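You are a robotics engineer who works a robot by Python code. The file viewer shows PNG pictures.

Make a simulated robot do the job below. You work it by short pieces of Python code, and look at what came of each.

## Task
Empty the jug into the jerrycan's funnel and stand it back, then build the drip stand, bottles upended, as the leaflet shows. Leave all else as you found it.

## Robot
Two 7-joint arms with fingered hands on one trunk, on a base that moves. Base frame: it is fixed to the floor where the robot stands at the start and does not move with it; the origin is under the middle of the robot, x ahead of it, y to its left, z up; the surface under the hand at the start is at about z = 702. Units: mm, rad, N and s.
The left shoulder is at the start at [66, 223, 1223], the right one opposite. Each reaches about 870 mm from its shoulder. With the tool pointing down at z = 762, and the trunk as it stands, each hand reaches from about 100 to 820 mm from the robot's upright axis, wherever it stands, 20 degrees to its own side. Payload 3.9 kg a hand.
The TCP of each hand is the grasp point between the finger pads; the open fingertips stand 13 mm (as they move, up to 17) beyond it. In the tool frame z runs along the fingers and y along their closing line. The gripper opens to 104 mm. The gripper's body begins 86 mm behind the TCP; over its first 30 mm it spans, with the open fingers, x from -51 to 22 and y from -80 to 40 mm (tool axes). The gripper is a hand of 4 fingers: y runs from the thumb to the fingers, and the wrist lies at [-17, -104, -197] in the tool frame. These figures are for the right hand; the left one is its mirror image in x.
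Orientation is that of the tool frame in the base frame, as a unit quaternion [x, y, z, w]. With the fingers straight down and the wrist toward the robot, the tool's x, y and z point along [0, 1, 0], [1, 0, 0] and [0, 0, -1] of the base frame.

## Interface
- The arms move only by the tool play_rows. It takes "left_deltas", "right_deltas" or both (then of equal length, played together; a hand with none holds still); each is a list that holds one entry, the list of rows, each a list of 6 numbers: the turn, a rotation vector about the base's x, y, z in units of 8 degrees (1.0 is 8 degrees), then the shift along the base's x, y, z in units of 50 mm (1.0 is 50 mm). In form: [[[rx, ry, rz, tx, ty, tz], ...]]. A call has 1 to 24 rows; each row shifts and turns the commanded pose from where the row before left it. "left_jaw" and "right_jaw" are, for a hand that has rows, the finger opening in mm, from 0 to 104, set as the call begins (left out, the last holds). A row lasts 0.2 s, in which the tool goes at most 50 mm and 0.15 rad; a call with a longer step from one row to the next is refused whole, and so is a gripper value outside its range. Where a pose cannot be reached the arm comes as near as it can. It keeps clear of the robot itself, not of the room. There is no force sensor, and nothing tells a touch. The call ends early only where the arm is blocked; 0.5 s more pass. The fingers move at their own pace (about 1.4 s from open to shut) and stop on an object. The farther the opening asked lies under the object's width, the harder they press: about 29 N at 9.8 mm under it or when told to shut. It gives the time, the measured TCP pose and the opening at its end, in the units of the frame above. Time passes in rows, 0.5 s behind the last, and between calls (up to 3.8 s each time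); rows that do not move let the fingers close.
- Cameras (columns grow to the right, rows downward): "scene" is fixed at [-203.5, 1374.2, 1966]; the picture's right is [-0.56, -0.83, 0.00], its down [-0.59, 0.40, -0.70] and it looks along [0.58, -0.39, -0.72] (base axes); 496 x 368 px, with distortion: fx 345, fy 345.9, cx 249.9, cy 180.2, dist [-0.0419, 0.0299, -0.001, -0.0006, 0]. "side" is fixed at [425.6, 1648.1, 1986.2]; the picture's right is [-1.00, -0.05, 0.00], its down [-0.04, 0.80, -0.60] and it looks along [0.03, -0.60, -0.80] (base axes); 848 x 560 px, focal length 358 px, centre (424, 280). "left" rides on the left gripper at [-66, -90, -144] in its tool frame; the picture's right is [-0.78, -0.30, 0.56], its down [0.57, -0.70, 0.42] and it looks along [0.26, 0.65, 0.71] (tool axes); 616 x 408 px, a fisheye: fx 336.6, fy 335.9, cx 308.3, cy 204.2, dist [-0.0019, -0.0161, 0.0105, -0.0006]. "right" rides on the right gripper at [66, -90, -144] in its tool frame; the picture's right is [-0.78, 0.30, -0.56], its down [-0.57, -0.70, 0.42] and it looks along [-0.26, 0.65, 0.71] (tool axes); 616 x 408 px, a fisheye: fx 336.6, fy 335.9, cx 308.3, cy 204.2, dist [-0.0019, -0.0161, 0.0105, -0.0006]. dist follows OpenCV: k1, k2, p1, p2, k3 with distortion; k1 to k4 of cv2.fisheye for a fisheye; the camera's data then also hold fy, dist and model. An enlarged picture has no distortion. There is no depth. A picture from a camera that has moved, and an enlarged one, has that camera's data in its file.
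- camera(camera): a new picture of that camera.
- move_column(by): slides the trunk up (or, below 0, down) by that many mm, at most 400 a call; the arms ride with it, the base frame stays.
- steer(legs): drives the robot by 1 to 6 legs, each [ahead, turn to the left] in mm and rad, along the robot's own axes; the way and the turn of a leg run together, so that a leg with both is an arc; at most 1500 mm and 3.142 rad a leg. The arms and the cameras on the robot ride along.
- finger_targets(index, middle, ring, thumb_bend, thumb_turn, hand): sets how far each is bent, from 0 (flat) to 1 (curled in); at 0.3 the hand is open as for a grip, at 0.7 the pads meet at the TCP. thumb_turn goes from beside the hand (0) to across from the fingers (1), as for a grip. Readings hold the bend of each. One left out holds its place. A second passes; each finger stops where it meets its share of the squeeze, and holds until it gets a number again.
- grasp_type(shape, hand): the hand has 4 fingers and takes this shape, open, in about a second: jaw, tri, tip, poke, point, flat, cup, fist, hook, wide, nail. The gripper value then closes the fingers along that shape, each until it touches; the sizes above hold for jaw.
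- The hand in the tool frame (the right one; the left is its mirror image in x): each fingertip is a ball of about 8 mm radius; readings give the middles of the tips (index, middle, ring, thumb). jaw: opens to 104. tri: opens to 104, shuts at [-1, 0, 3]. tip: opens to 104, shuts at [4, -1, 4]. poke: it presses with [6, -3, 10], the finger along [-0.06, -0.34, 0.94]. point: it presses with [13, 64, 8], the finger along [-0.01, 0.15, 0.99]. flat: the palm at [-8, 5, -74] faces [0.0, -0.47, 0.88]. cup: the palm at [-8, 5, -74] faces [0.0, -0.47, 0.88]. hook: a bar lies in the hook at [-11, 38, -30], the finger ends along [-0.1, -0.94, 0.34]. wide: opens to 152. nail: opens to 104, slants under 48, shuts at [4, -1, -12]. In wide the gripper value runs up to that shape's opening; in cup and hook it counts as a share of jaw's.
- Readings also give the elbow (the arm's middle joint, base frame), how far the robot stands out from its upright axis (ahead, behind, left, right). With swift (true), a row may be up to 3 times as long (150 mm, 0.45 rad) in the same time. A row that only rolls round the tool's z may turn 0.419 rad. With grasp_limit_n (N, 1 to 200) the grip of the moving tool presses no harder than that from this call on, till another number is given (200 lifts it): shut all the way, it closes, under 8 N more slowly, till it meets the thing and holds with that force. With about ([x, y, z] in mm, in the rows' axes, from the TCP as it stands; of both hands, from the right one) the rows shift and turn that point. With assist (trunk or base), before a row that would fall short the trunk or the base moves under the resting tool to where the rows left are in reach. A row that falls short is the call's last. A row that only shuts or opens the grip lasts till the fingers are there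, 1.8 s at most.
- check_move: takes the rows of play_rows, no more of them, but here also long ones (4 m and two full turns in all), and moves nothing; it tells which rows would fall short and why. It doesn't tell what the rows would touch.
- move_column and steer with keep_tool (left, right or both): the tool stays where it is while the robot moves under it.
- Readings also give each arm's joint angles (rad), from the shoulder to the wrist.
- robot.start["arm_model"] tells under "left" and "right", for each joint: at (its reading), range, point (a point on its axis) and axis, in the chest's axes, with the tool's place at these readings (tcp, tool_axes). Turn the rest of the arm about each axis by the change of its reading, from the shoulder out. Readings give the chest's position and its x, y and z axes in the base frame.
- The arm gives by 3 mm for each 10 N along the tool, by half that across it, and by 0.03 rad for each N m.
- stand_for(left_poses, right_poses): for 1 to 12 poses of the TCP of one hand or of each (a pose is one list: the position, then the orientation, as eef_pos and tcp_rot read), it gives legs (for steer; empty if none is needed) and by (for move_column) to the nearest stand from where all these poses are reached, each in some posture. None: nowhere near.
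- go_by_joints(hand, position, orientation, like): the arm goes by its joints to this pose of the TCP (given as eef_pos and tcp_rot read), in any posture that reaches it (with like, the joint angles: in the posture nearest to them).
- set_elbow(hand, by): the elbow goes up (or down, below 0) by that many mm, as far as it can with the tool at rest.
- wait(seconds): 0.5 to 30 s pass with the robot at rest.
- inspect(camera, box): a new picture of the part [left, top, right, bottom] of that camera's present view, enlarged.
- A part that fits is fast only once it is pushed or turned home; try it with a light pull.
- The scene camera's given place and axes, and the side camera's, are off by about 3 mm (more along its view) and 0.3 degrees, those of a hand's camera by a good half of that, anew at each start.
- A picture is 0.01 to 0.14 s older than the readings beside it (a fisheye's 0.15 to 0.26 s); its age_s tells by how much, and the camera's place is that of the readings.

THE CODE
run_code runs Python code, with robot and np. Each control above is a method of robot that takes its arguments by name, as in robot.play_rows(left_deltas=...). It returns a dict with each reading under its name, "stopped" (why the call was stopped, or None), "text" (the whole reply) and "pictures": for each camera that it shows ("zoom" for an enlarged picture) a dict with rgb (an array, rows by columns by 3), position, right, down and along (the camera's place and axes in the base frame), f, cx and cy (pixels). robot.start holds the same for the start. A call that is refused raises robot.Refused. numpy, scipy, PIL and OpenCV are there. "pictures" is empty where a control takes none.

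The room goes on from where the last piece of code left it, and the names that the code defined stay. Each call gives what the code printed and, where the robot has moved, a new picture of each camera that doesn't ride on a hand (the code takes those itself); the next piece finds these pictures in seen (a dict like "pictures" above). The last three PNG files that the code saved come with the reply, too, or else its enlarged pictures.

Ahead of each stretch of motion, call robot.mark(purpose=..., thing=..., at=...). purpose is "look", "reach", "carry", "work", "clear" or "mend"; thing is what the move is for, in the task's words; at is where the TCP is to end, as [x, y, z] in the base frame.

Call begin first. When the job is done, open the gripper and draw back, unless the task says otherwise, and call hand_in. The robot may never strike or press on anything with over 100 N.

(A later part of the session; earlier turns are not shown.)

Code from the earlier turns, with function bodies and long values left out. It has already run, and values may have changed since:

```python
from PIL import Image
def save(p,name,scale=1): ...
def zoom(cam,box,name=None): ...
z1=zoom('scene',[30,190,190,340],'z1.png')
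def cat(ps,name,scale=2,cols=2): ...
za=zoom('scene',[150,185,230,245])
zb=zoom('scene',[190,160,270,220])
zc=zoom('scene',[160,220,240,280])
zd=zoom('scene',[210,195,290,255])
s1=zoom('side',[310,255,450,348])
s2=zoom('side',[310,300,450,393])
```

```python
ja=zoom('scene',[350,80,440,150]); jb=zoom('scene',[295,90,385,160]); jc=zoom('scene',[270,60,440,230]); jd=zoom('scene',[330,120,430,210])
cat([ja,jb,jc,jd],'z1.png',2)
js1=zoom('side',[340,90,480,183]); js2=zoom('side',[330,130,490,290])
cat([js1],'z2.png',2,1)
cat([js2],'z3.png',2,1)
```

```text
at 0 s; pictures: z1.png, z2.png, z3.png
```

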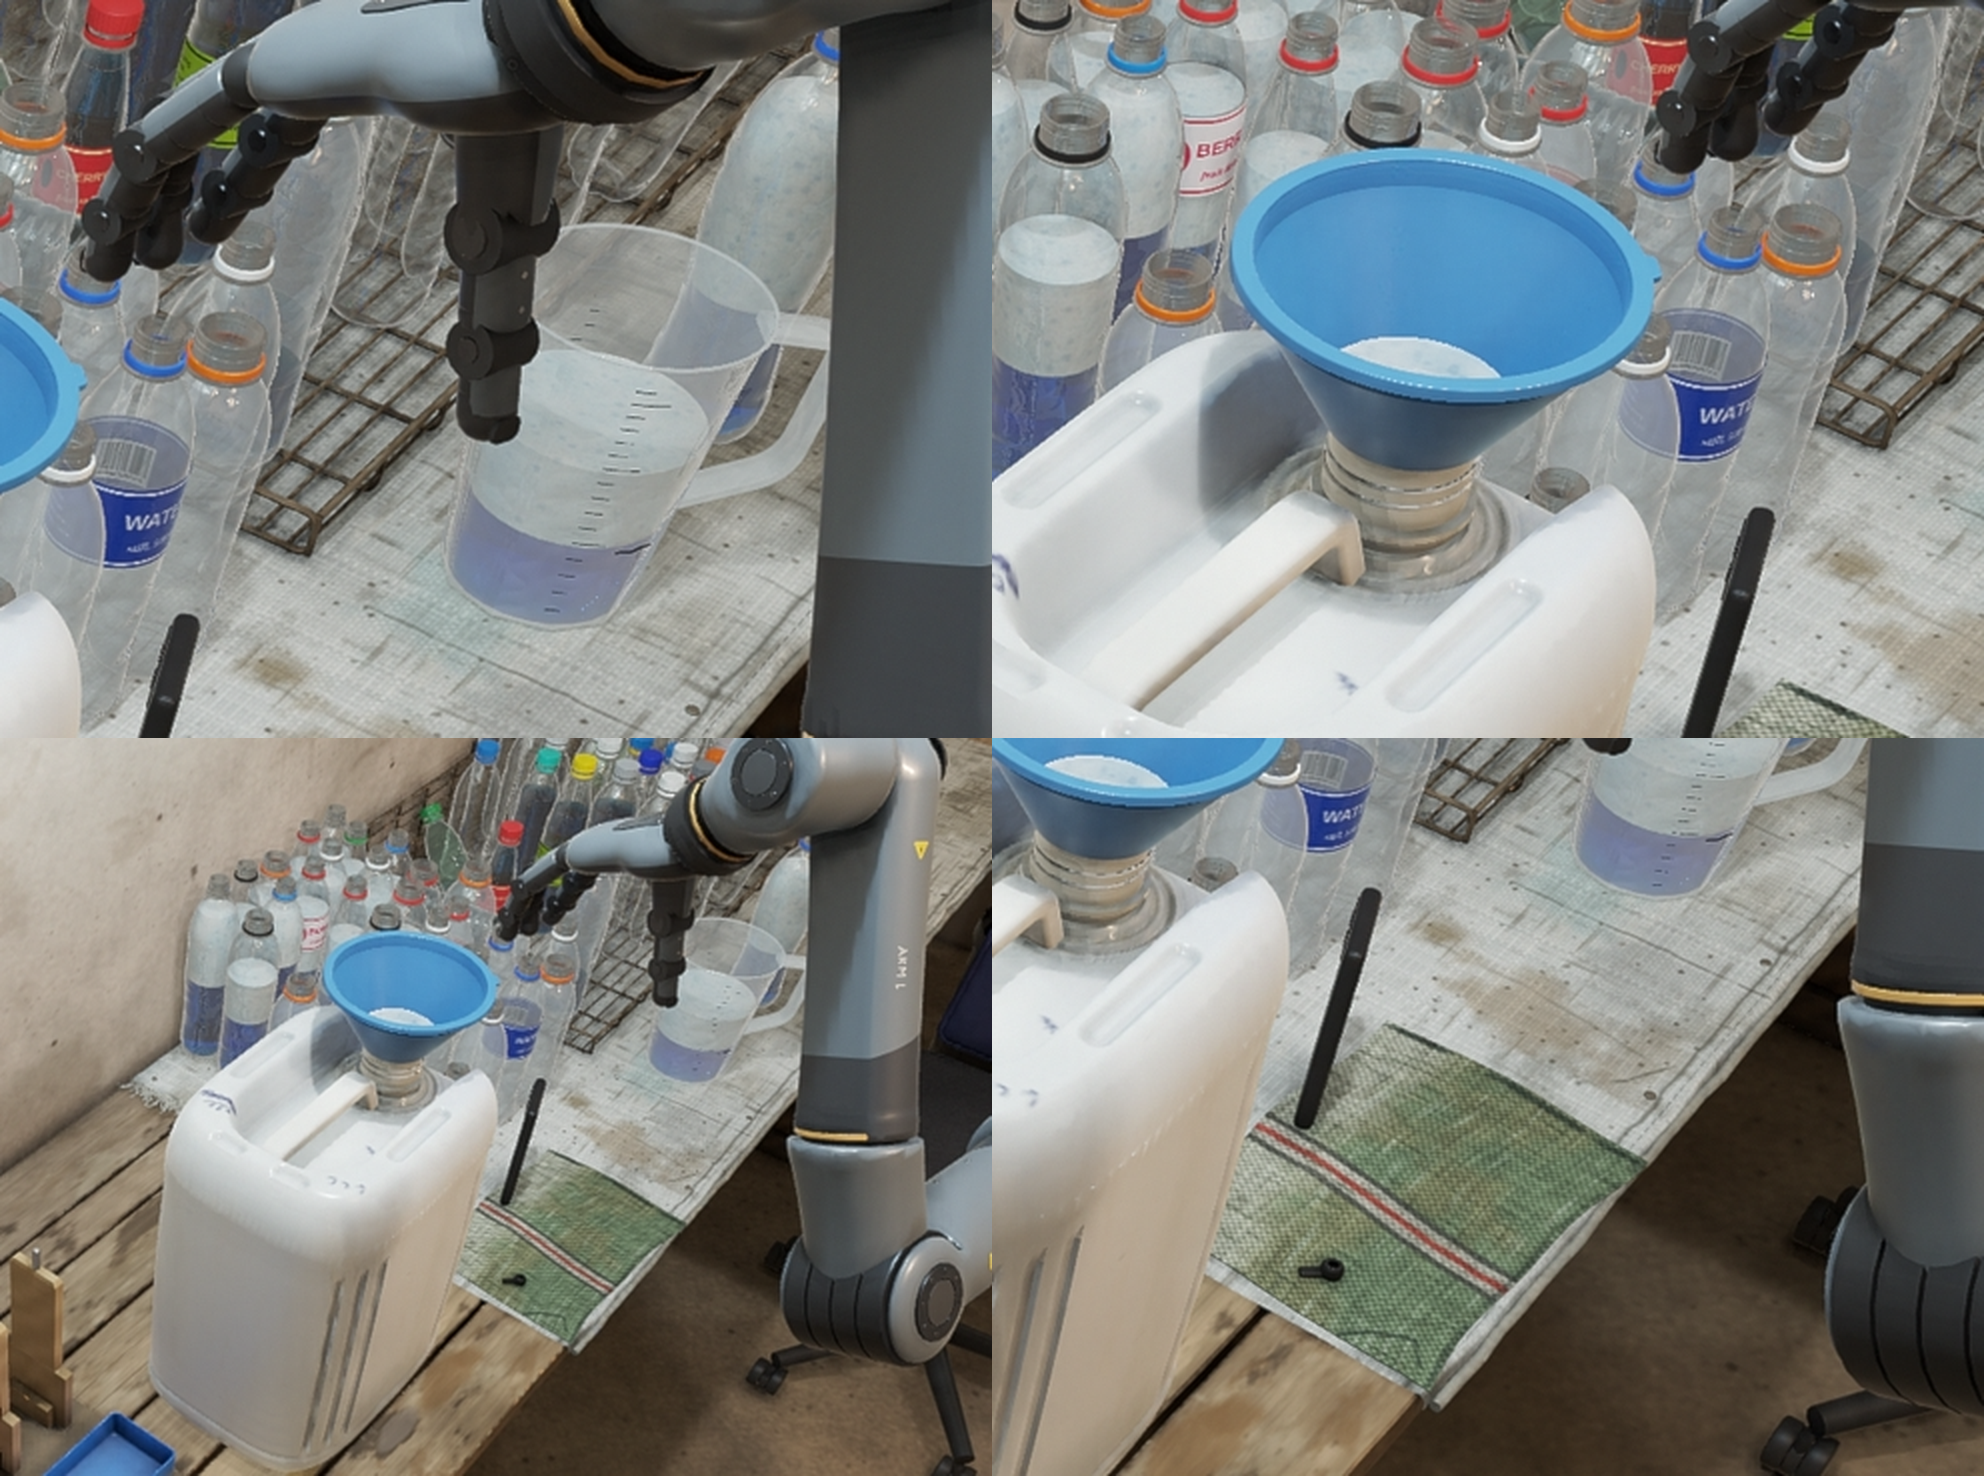

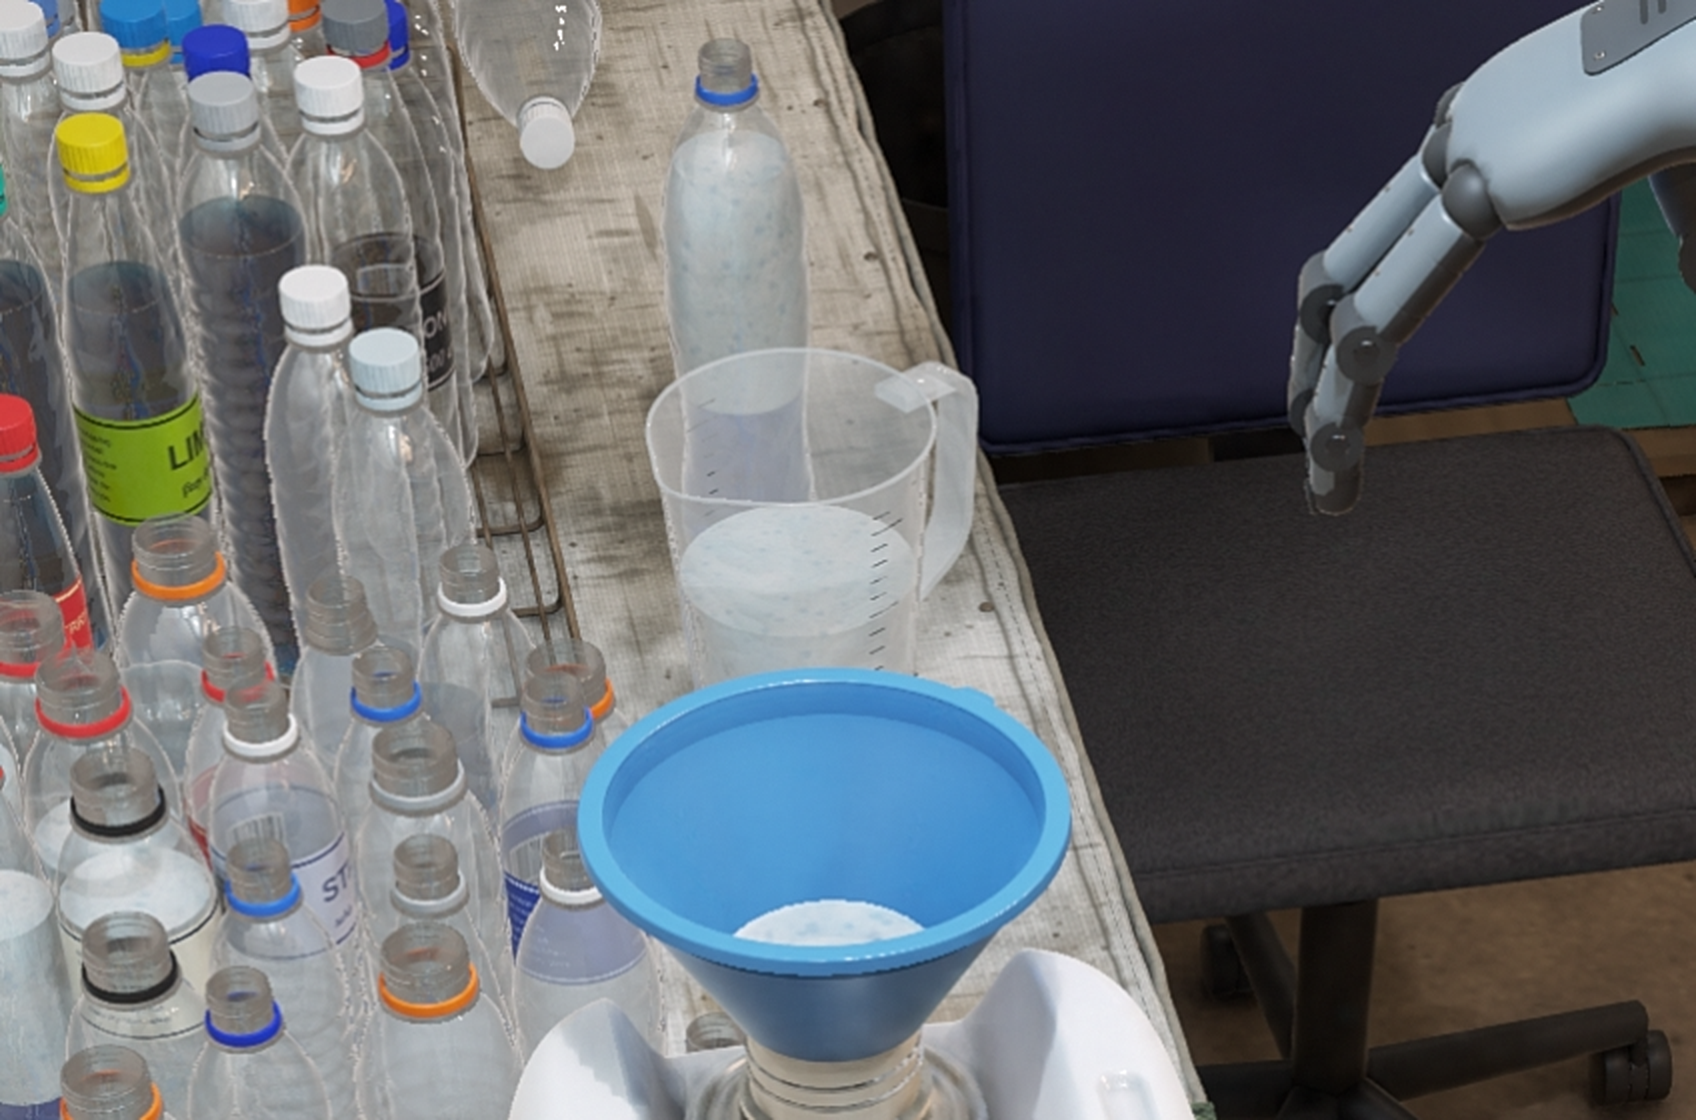

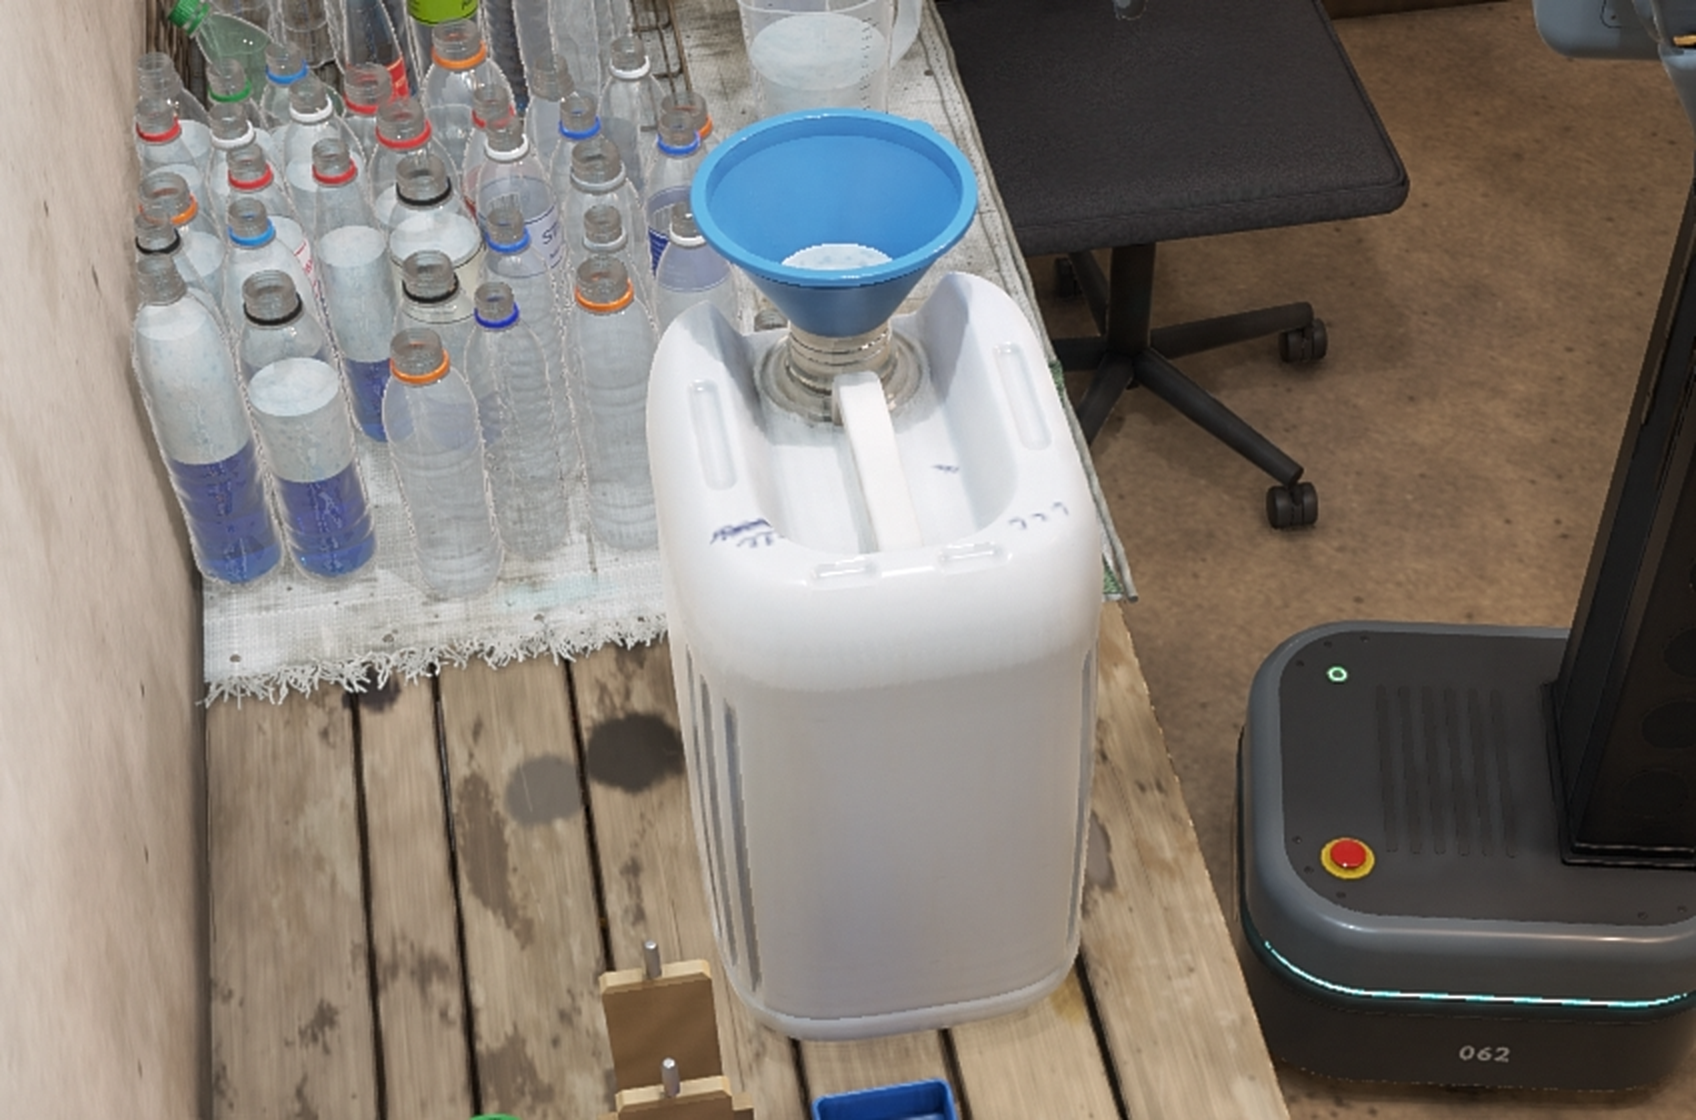

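```python
L0=robot.camera(camera='left')['pictures']['left']; R0=robot.camera(camera='right')['pictures']['right']
print({k:(v if k!='rgb' else v.shape) for k,v in L0.items()})
print({k:(v if k!='rgb' else v.shape) for k,v in R0.items()})
save(L0,'z1.png',2); save(R0,'z2.png',2)
s3=zoom('side',[380,290,560,410]); s4=zoom('side',[380,400,560,560])
cat([s3,s4],'z3.png',1.3,1)
```

```text
{'position': array([ 250.7,  435. , 1472.4]), 'right': array([-0.2969, -0.7755, -0.557 ]), 'down': array([-0.7008,  0.5734, -0.4247]), 'along': array([ 0.6487,  0.2643, -0.7137]), 'f': 336.6, 'cx': 308.3, 'cy': 204.2, 'fy': 335.9, 'dist': array([-0.0019, -0.0161,  0.0105, -0.0006]), 'model': 'fisheye', 'age_s': 0.225, 'rgb': (408, 616, 3)}
{'position': array([ 457.8,   94.7, 1486.7]), 'right': array([ 0.2971, -0.7757,  0.5567]), 'down': array([-0.7019, -0.5727, -0.4235]), 'along': array([ 0.6473, -0.2649, -0.7147]), 'f': 336.6, 'cx': 308.3, 'cy': 204.2, 'fy': 335.9, 'dist': array([-0.0019, -0.0161,  0.0105, -0.0006]), 'model': 'fisheye', 'age_s': 0.22, 'rgb': (408, 616, 3)}
at 0 s; pictures: z1.png, z2.png, z3.png
```

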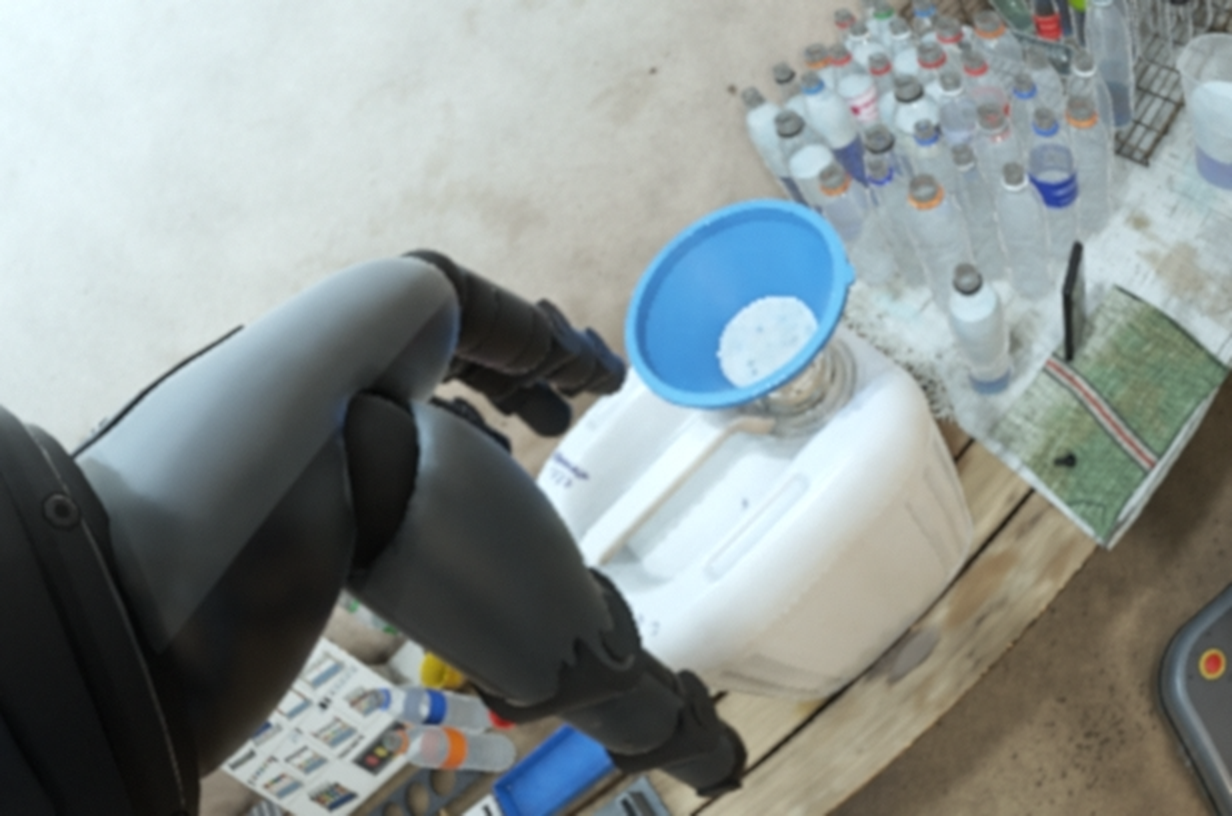

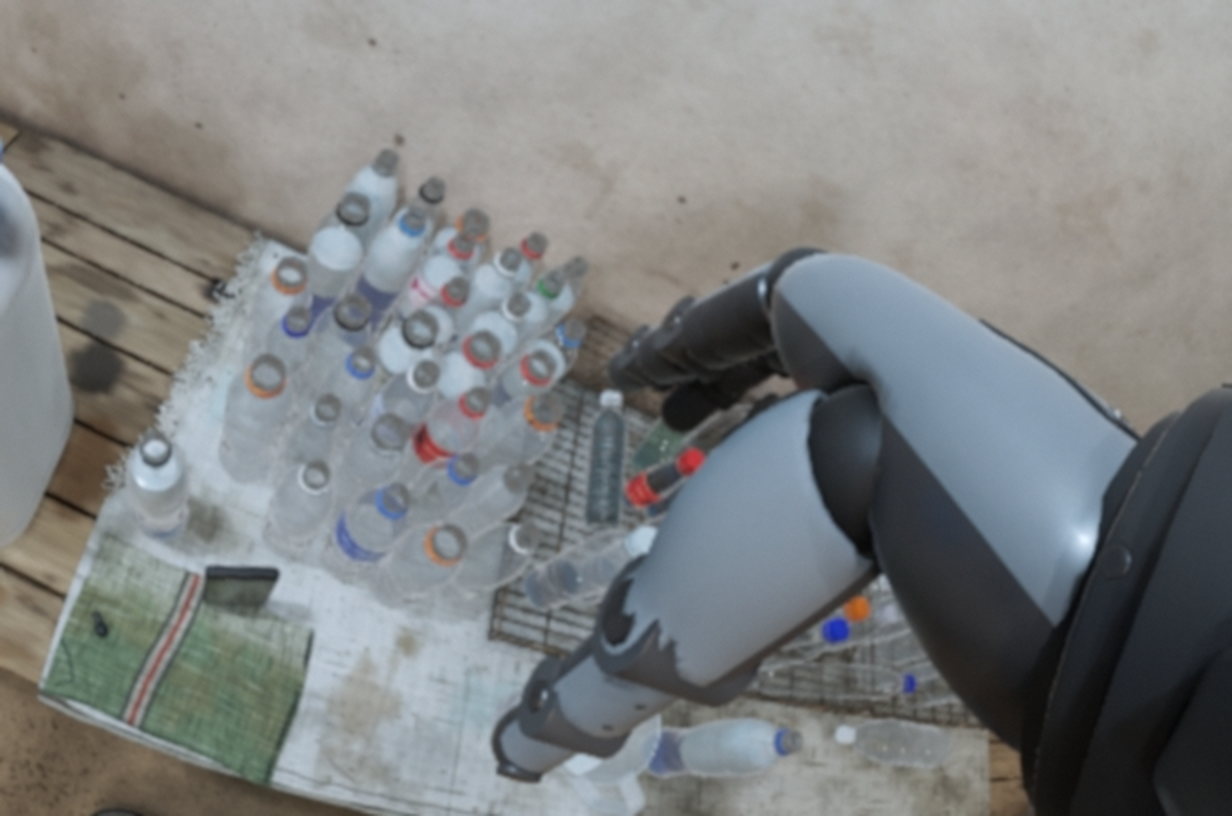

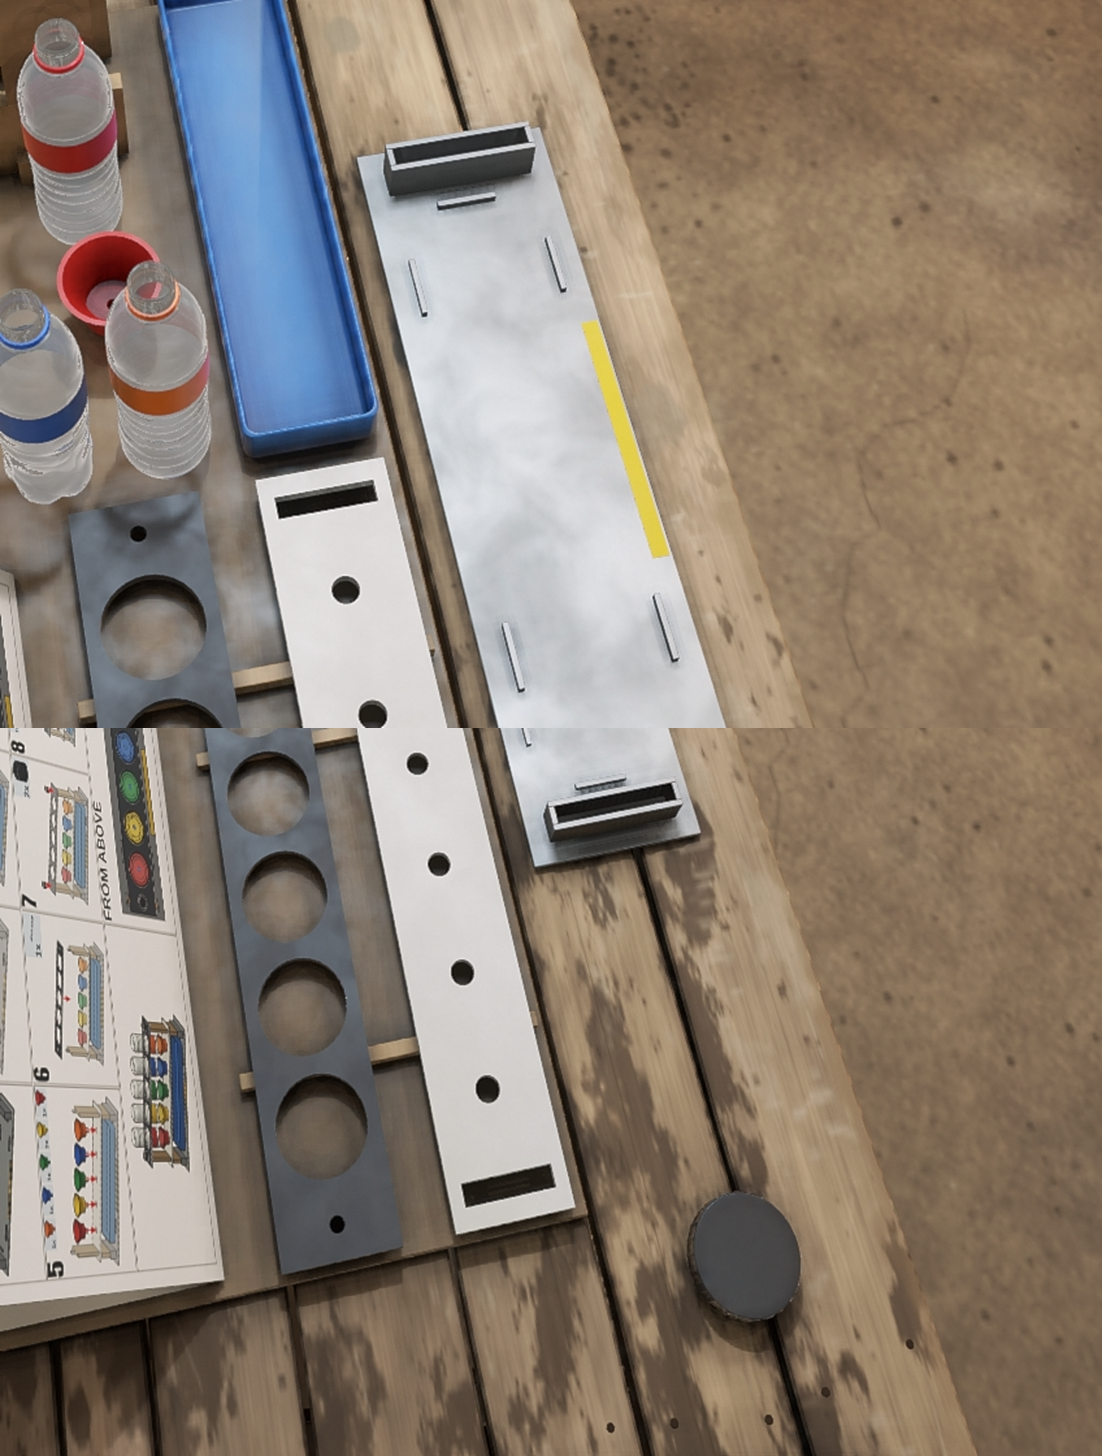

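```python
import numpy as np, cv2, pickle
from scipy.spatial.transform import Rotation as Rot, Slerp
from scipy.optimize import least_squares
from PIL import ImageDraw
np.set_printoptions(precision=2,suppress=True,linewidth=160)
def Rc(p):
    M=np.array([p['right'],p['down'],p['along']]).T
    u,s,vt=np.linalg.svd(M); return u@vt
def proj(p,X):
    X=np.atleast_2d(np.array(X,float)); c=(X-p['position'])@Rc(p)
    fx=p['f'];fy=p.get('fy',fx)
    if p.get('model')=='fisheye':
        r=np.hypot(c[:,0],c[:,1]); th=np.arctan2(r,c[:,2]); k=p['dist']
        td=th*(1+k[0]*th**2+k[1]*th**4+k[2]*th**6+k[3]*th**8)
        x=c[:,0]/np.maximum(r,1e-9)*td;y=c[:,1]/np.maximum(r,1e-9)*td
    else:
        x=c[:,0]/c[:,2];y=c[:,1]/c[:,2]
        if 'dist' in p:
            k1,k2,p1,p2,k3=p['dist'];r2=x*x+y*y;d=1+k1*r2+k2*r2**2+k3*r2**3
            x,y=x*d+2*p1*x*y+p2*(r2+2*x*x),y*d+p1*(r2+2*y*y)+2*p2*x*y
    return np.stack([fx*x+p['cx'],fy*y+p['cy']],1)
def ray(p,uv):
    fx=p['f'];fy=p.get('fy',fx)
    x=(uv[0]-p['cx'])/fx;y=(uv[1]-p['cy'])/fy
    if p.get('model')=='fisheye':
        td=np.hypot(x,y);k=p['dist'];th=td
        for _ in range(20): th=td/(1+k[0]*th**2+k[1]*th**4+k[2]*th**6+k[3]*th**8)
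        d=np.array([x/max(td,1e-9)*np.sin(th),y/max(td,1e-9)*np.sin(th),np.cos(th)])
    else:
        if 'dist' in p:
            x,y=cv2.undistortPoints(np.array([[[x,y]]],float),np.eye(3),np.array(p['dist']))[0,0]
        d=np.array([x,y,1.])
    d=Rc(p)@d; return np.array(p['position'],float),d/np.linalg.norm(d)
def onz(p,uv,z):
    o,d=ray(p,uv); return o+d*(z-o[2])/d[2]
def tri(obs):
    A=np.zeros((3,3));b=np.zeros(3);rs=[ray(p,uv) for p,uv in obs]
    for o,d in rs:
        M=np.eye(3)-np.outer(d,d);A+=M;b+=M@o
    X=np.linalg.solve(A,b)
    return X,np.array([np.linalg.norm(np.cross(X-o,d)) for o,d in rs])
def h2(u,v,k=0,w=992,h=738): # pixel in a 2x cat tile -> pixel of the picture
    return ((u-(k%2)*w+0.5)/2-0.5,(v-(k//2)*h+0.5)/2-0.5)
S0=robot.start['pictures']['scene'];D0=robot.start['pictures']['side']
print({k:(v if k!='rgb' else v.shape) for k,v in S0.items()})
# funnel rim
def ell(p,pts,z): return np.array([onz(p,q,z) for q in pts])
def fitcircle3(obs,x0):
    def f(x):
        out=[]
        for p,pts in obs:
            P=ell(p,pts,x[2]); out+=list(np.hypot(P[:,0]-x[0],P[:,1]-x[1])-x[3])
        return out
    s=least_squares(f,x0);return s.x,np.array(f(s.x))
fa=[h2(*q,1) for q in [(1231,255),(1420,151),(1560,183),(1655,295),(1600,369),(1450,392),(1300,345),(1300,174)]]
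fb=[h2(*q) for q in [(578,820),(830,668),(1071,820),(830,962),(660,712),(1000,712),(660,925),(1000,922)]]
print('funnel',fitcircle3([(jb,fa),(js1,fb)],[450,300,1150,80]))
fa=[h2(*q,0) for q in [(620,225),(700,240),(760,280),(778,322),(750,360),(690,370),(600,355),(560,230)]]
fb=[h2(*q) for q in [(810,349),(740,358),(680,383),(648,425),(880,360),(935,420),(900,475),(830,500),(770,504)]]
print('jug rim',fitcircle3([(ja,fa),(js1,fb)],[450,-100,850,60]))
print('pins',tri([(zb,h2(1725,220,1)),(s1,h2(869,120))]),tri([(zb,h2(1562,351,1)),(s1,h2(901,323))]))
print('hole',tri([(zb,h2(1364,576,1)),(s1,h2(627,734))]),tri([(zb,h2(1222,689,1)),(s1,h2(646,921))]))
print('mat corner',tri([(zb,h2(1307,280,1)),(s1,h2(179,575))]))
```

```text
{'position': array([-203.5, 1374.2, 1966. ]), 'right': array([-0.56, -0.83,  0.  ]), 'down': array([-0.59,  0.4 , -0.7 ]), 'along': array([ 0.58, -0.39, -0.72]), 'f': 345.0, 'cx': 249.9, 'cy': 180.2, 'fy': 345.9, 'dist': array([-0.04,  0.03, -0.  , -0.  ,  0.  ]), 'model': 'radial', 'age_s': 0.069, 'rgb': (368, 496, 3)}
funnel (array([ 546.11,  456.63, 1172.27,   78.16]), array([ 1.85, -1.01, -1.04, -0.92,  0.41,  0.89,  1.34, -1.84,  1.07,  2.51, -1.03, -1.75,  0.93, -0.25, -1.45,  0.29]))
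jug rim (array([ 624.6 , -234.97,  905.42,   66.38]), array([-1.08,  1.22, -1.51, -1.84,  1.16,  1.02,  1.86, -0.75,  1.05, -1.15, -0.3 ,  1.4 ,  2.87, -0.97, -1.53, -1.38, -0.09]))
pins (array([623.87, 818.88, 960.56]), array([0.99, 0.99])) (array([605.09, 894.97, 959.29]), array([1.25, 1.25]))
hole (array([710.71, 921.25, 759.26]), array([1.47, 1.47])) (array([693.69, 990.5 , 759.34]), array([1.67, 1.67]))
mat corner (array([883.01, 848.01, 727.73]), array([2.8, 2.8]))
at 0 s; pictures: none, as the robot has not moved
```

```python
def ortho(p,z,xr,yr,s=1.0,grid=100,fr=None):
    # picture: up=+x, left=+y
    xs=np.arange(xr[1],xr[0],-1/s);ys=np.arange(yr[1],yr[0],-1/s)
    X,Y=np.meshgrid(xs,ys,indexing='ij')
    P=np.stack([X.ravel(),Y.ravel(),np.full(X.size,z)],1)
    if fr is not None: P=fr(P)
    uv=proj(p,P).astype(np.float32)
    im=cv2.remap(p['rgb'],uv[:,0].reshape(X.shape),uv[:,1].reshape(X.shape),cv2.INTER_CUBIC)
    im=Image.fromarray(im);d=ImageDraw.Draw(im,'RGBA')
    if grid:
        for x in np.arange(np.ceil(xr[0]/grid)*grid,xr[1],grid):
            v=(xr[1]-x)*s;d.line([(0,v),(im.width,v)],fill=(255,255,0,90));d.text((2,v),str(int(x)),fill=(255,0,0,255))
        for y in np.arange(np.ceil(yr[0]/grid)*grid,yr[1],grid):
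            u=(yr[1]-y)*s;d.line([(u,0),(u,im.height)],fill=(255,255,0,90));d.text((u+2,2),str(int(y)),fill=(255,0,0,255))
    return np.array(im)
Dz=zoom('side',[180,230,690,560]); Dz2=zoom('side',[230,20,600,290])
Sz=zoom('scene',[20,140,320,368])
cat([ortho(Dz,702,(100,1000),(500,1800),1.2),ortho(Sz,702,(100,1000),(500,1800),1.2)],'z1.png',1,1)
cat([ortho(D0,702,(-300,1300),(-1000,1800),0.6),ortho(S0,702,(-300,1300),(-1000,1800),0.6)],'z2.png',1,1)
cat([ortho(D0,0,(-1500,1000),(-1500,1800),0.5,200)],'z3.png',1,1)
```

```text
at 0 s; pictures: z2.png, z3.png
```

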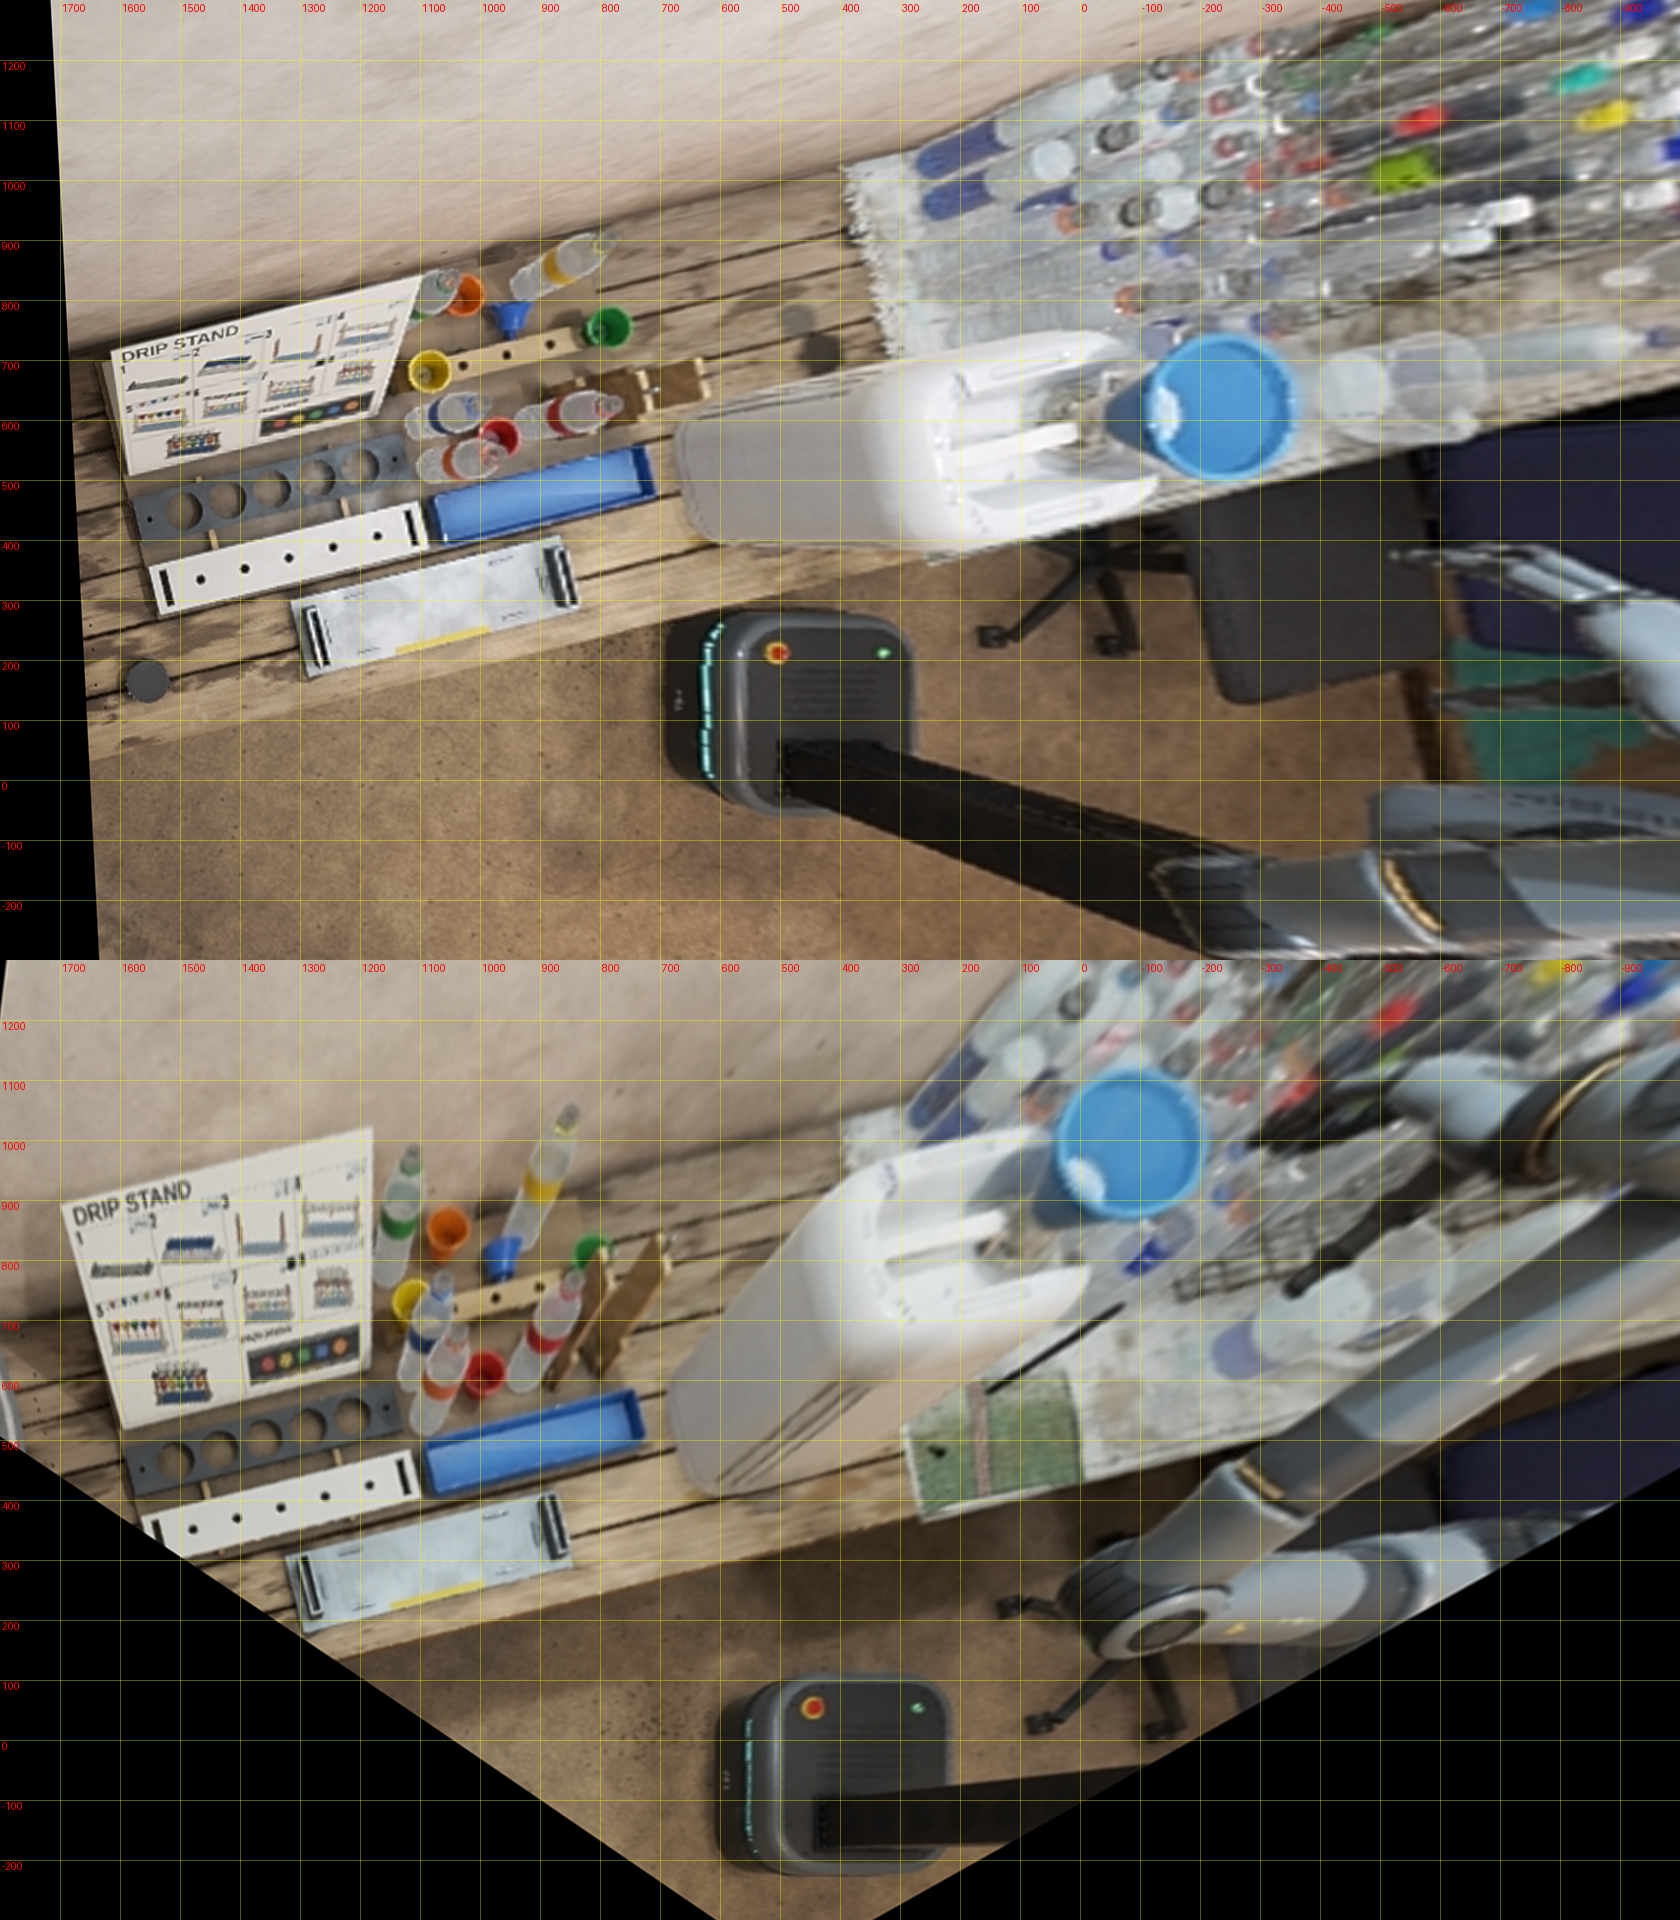

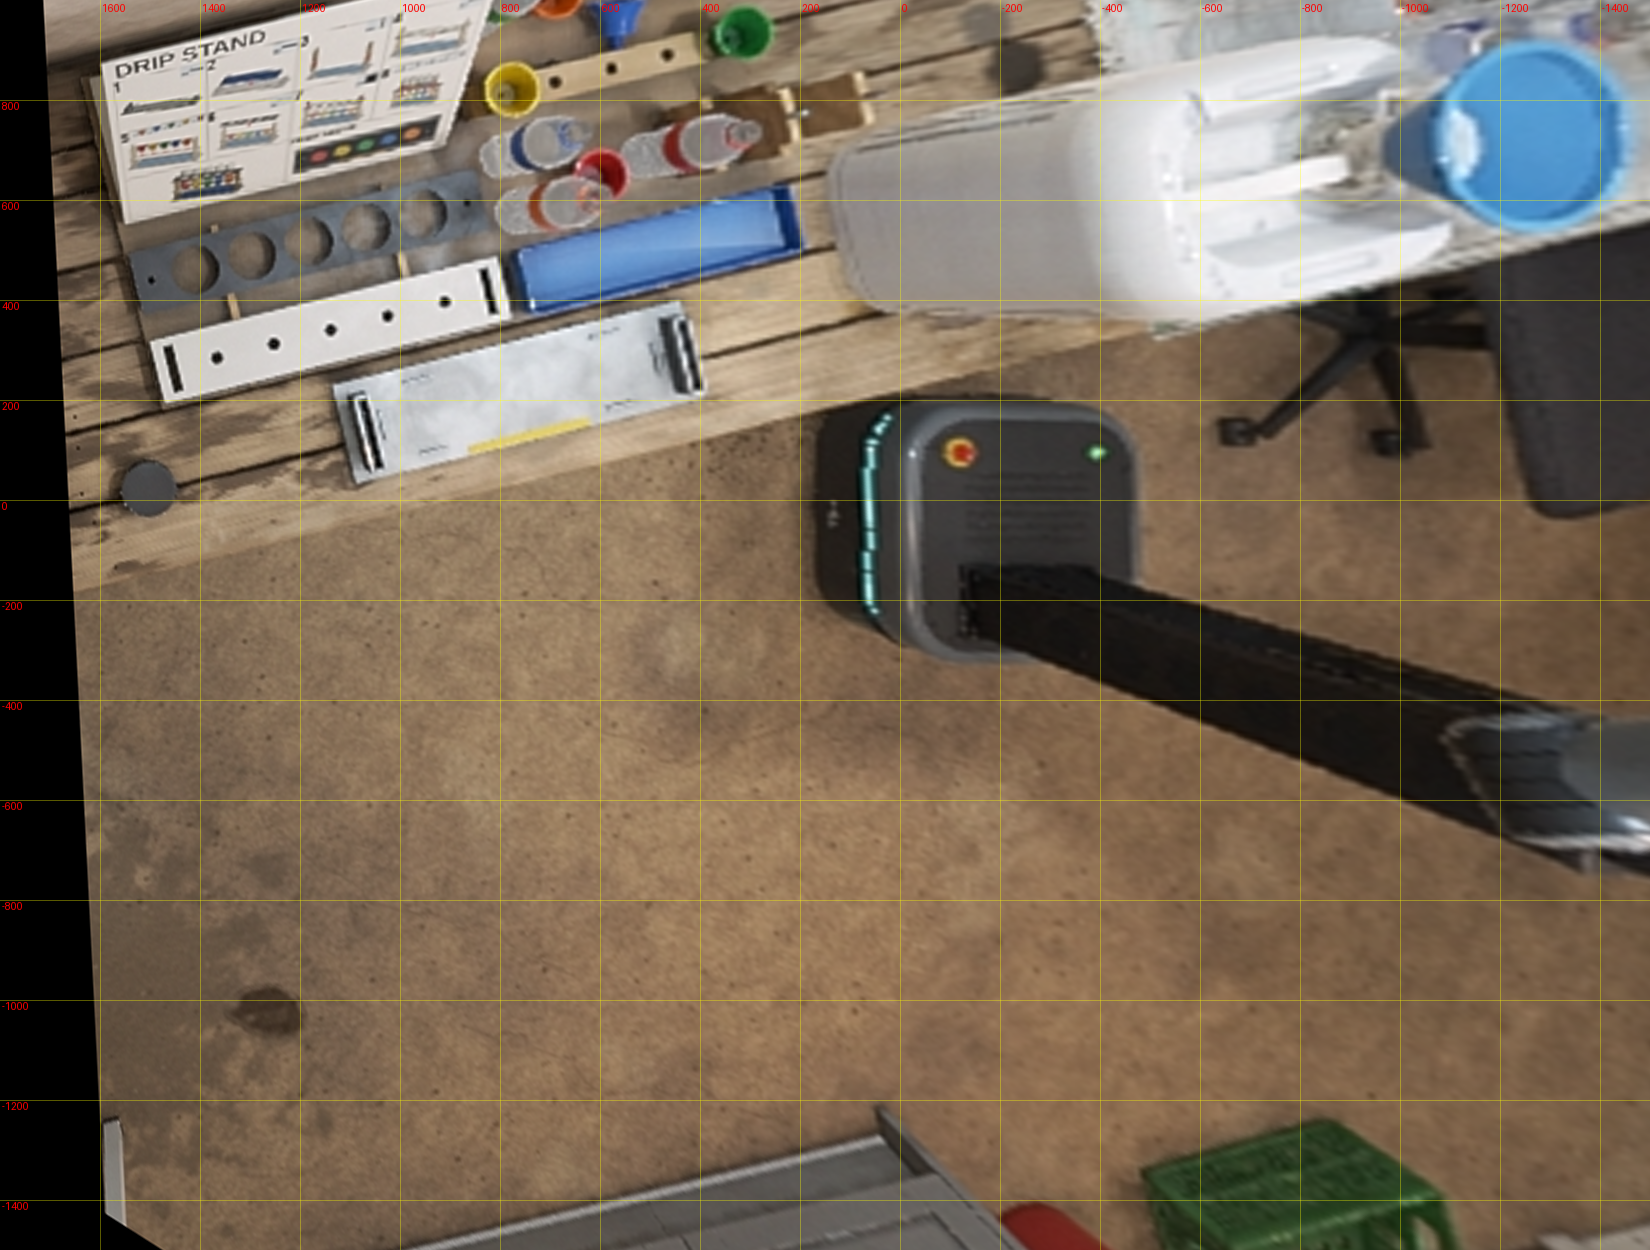

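```python
def show(p,name,scale=2,pts=None,lines=None,ticks=True,crop=None):
    im=Image.fromarray(p['rgb']); im=im.resize((int(im.width*scale),int(im.height*scale)),Image.LANCZOS)
    d=ImageDraw.Draw(im,'RGBA')
    f=lambda q:((q[0]+.5)*scale-.5,(q[1]+.5)*scale-.5)
    if pts is not None:
        for q in proj(p,pts):
            u,v=f(q); d.ellipse([u-2,v-2,u+2,v+2],outline=(255,0,255,255))
    if lines is not None:
        for L in lines:
            d.line([f(q) for q in proj(p,L)],fill=(255,0,0,200),width=1)
    if crop: im=im.crop(crop)
    if name: im.save(name)
    return np.array(im)
jl=zoom('left',[520,0,616,110]); js=zoom('scene',[380,95,430,145]); jd=zoom('side',[385,110,435,160])
print(jl['rgb'].shape,js['rgb'].shape,jd['rgb'].shape)
cat([jl,js],'z1.png',2,1)
hl=zoom('side',[435,70,535,136]); hr=zoom('side',[385,0,485,66])
cat([hl,hr],'z2.png',1.5,1)
cat([jd],'z3.png',2,1)
```

```text
(616, 616, 3) (369, 496, 3) (560, 848, 3)
at 0 s; pictures: z2.png, z3.png
```

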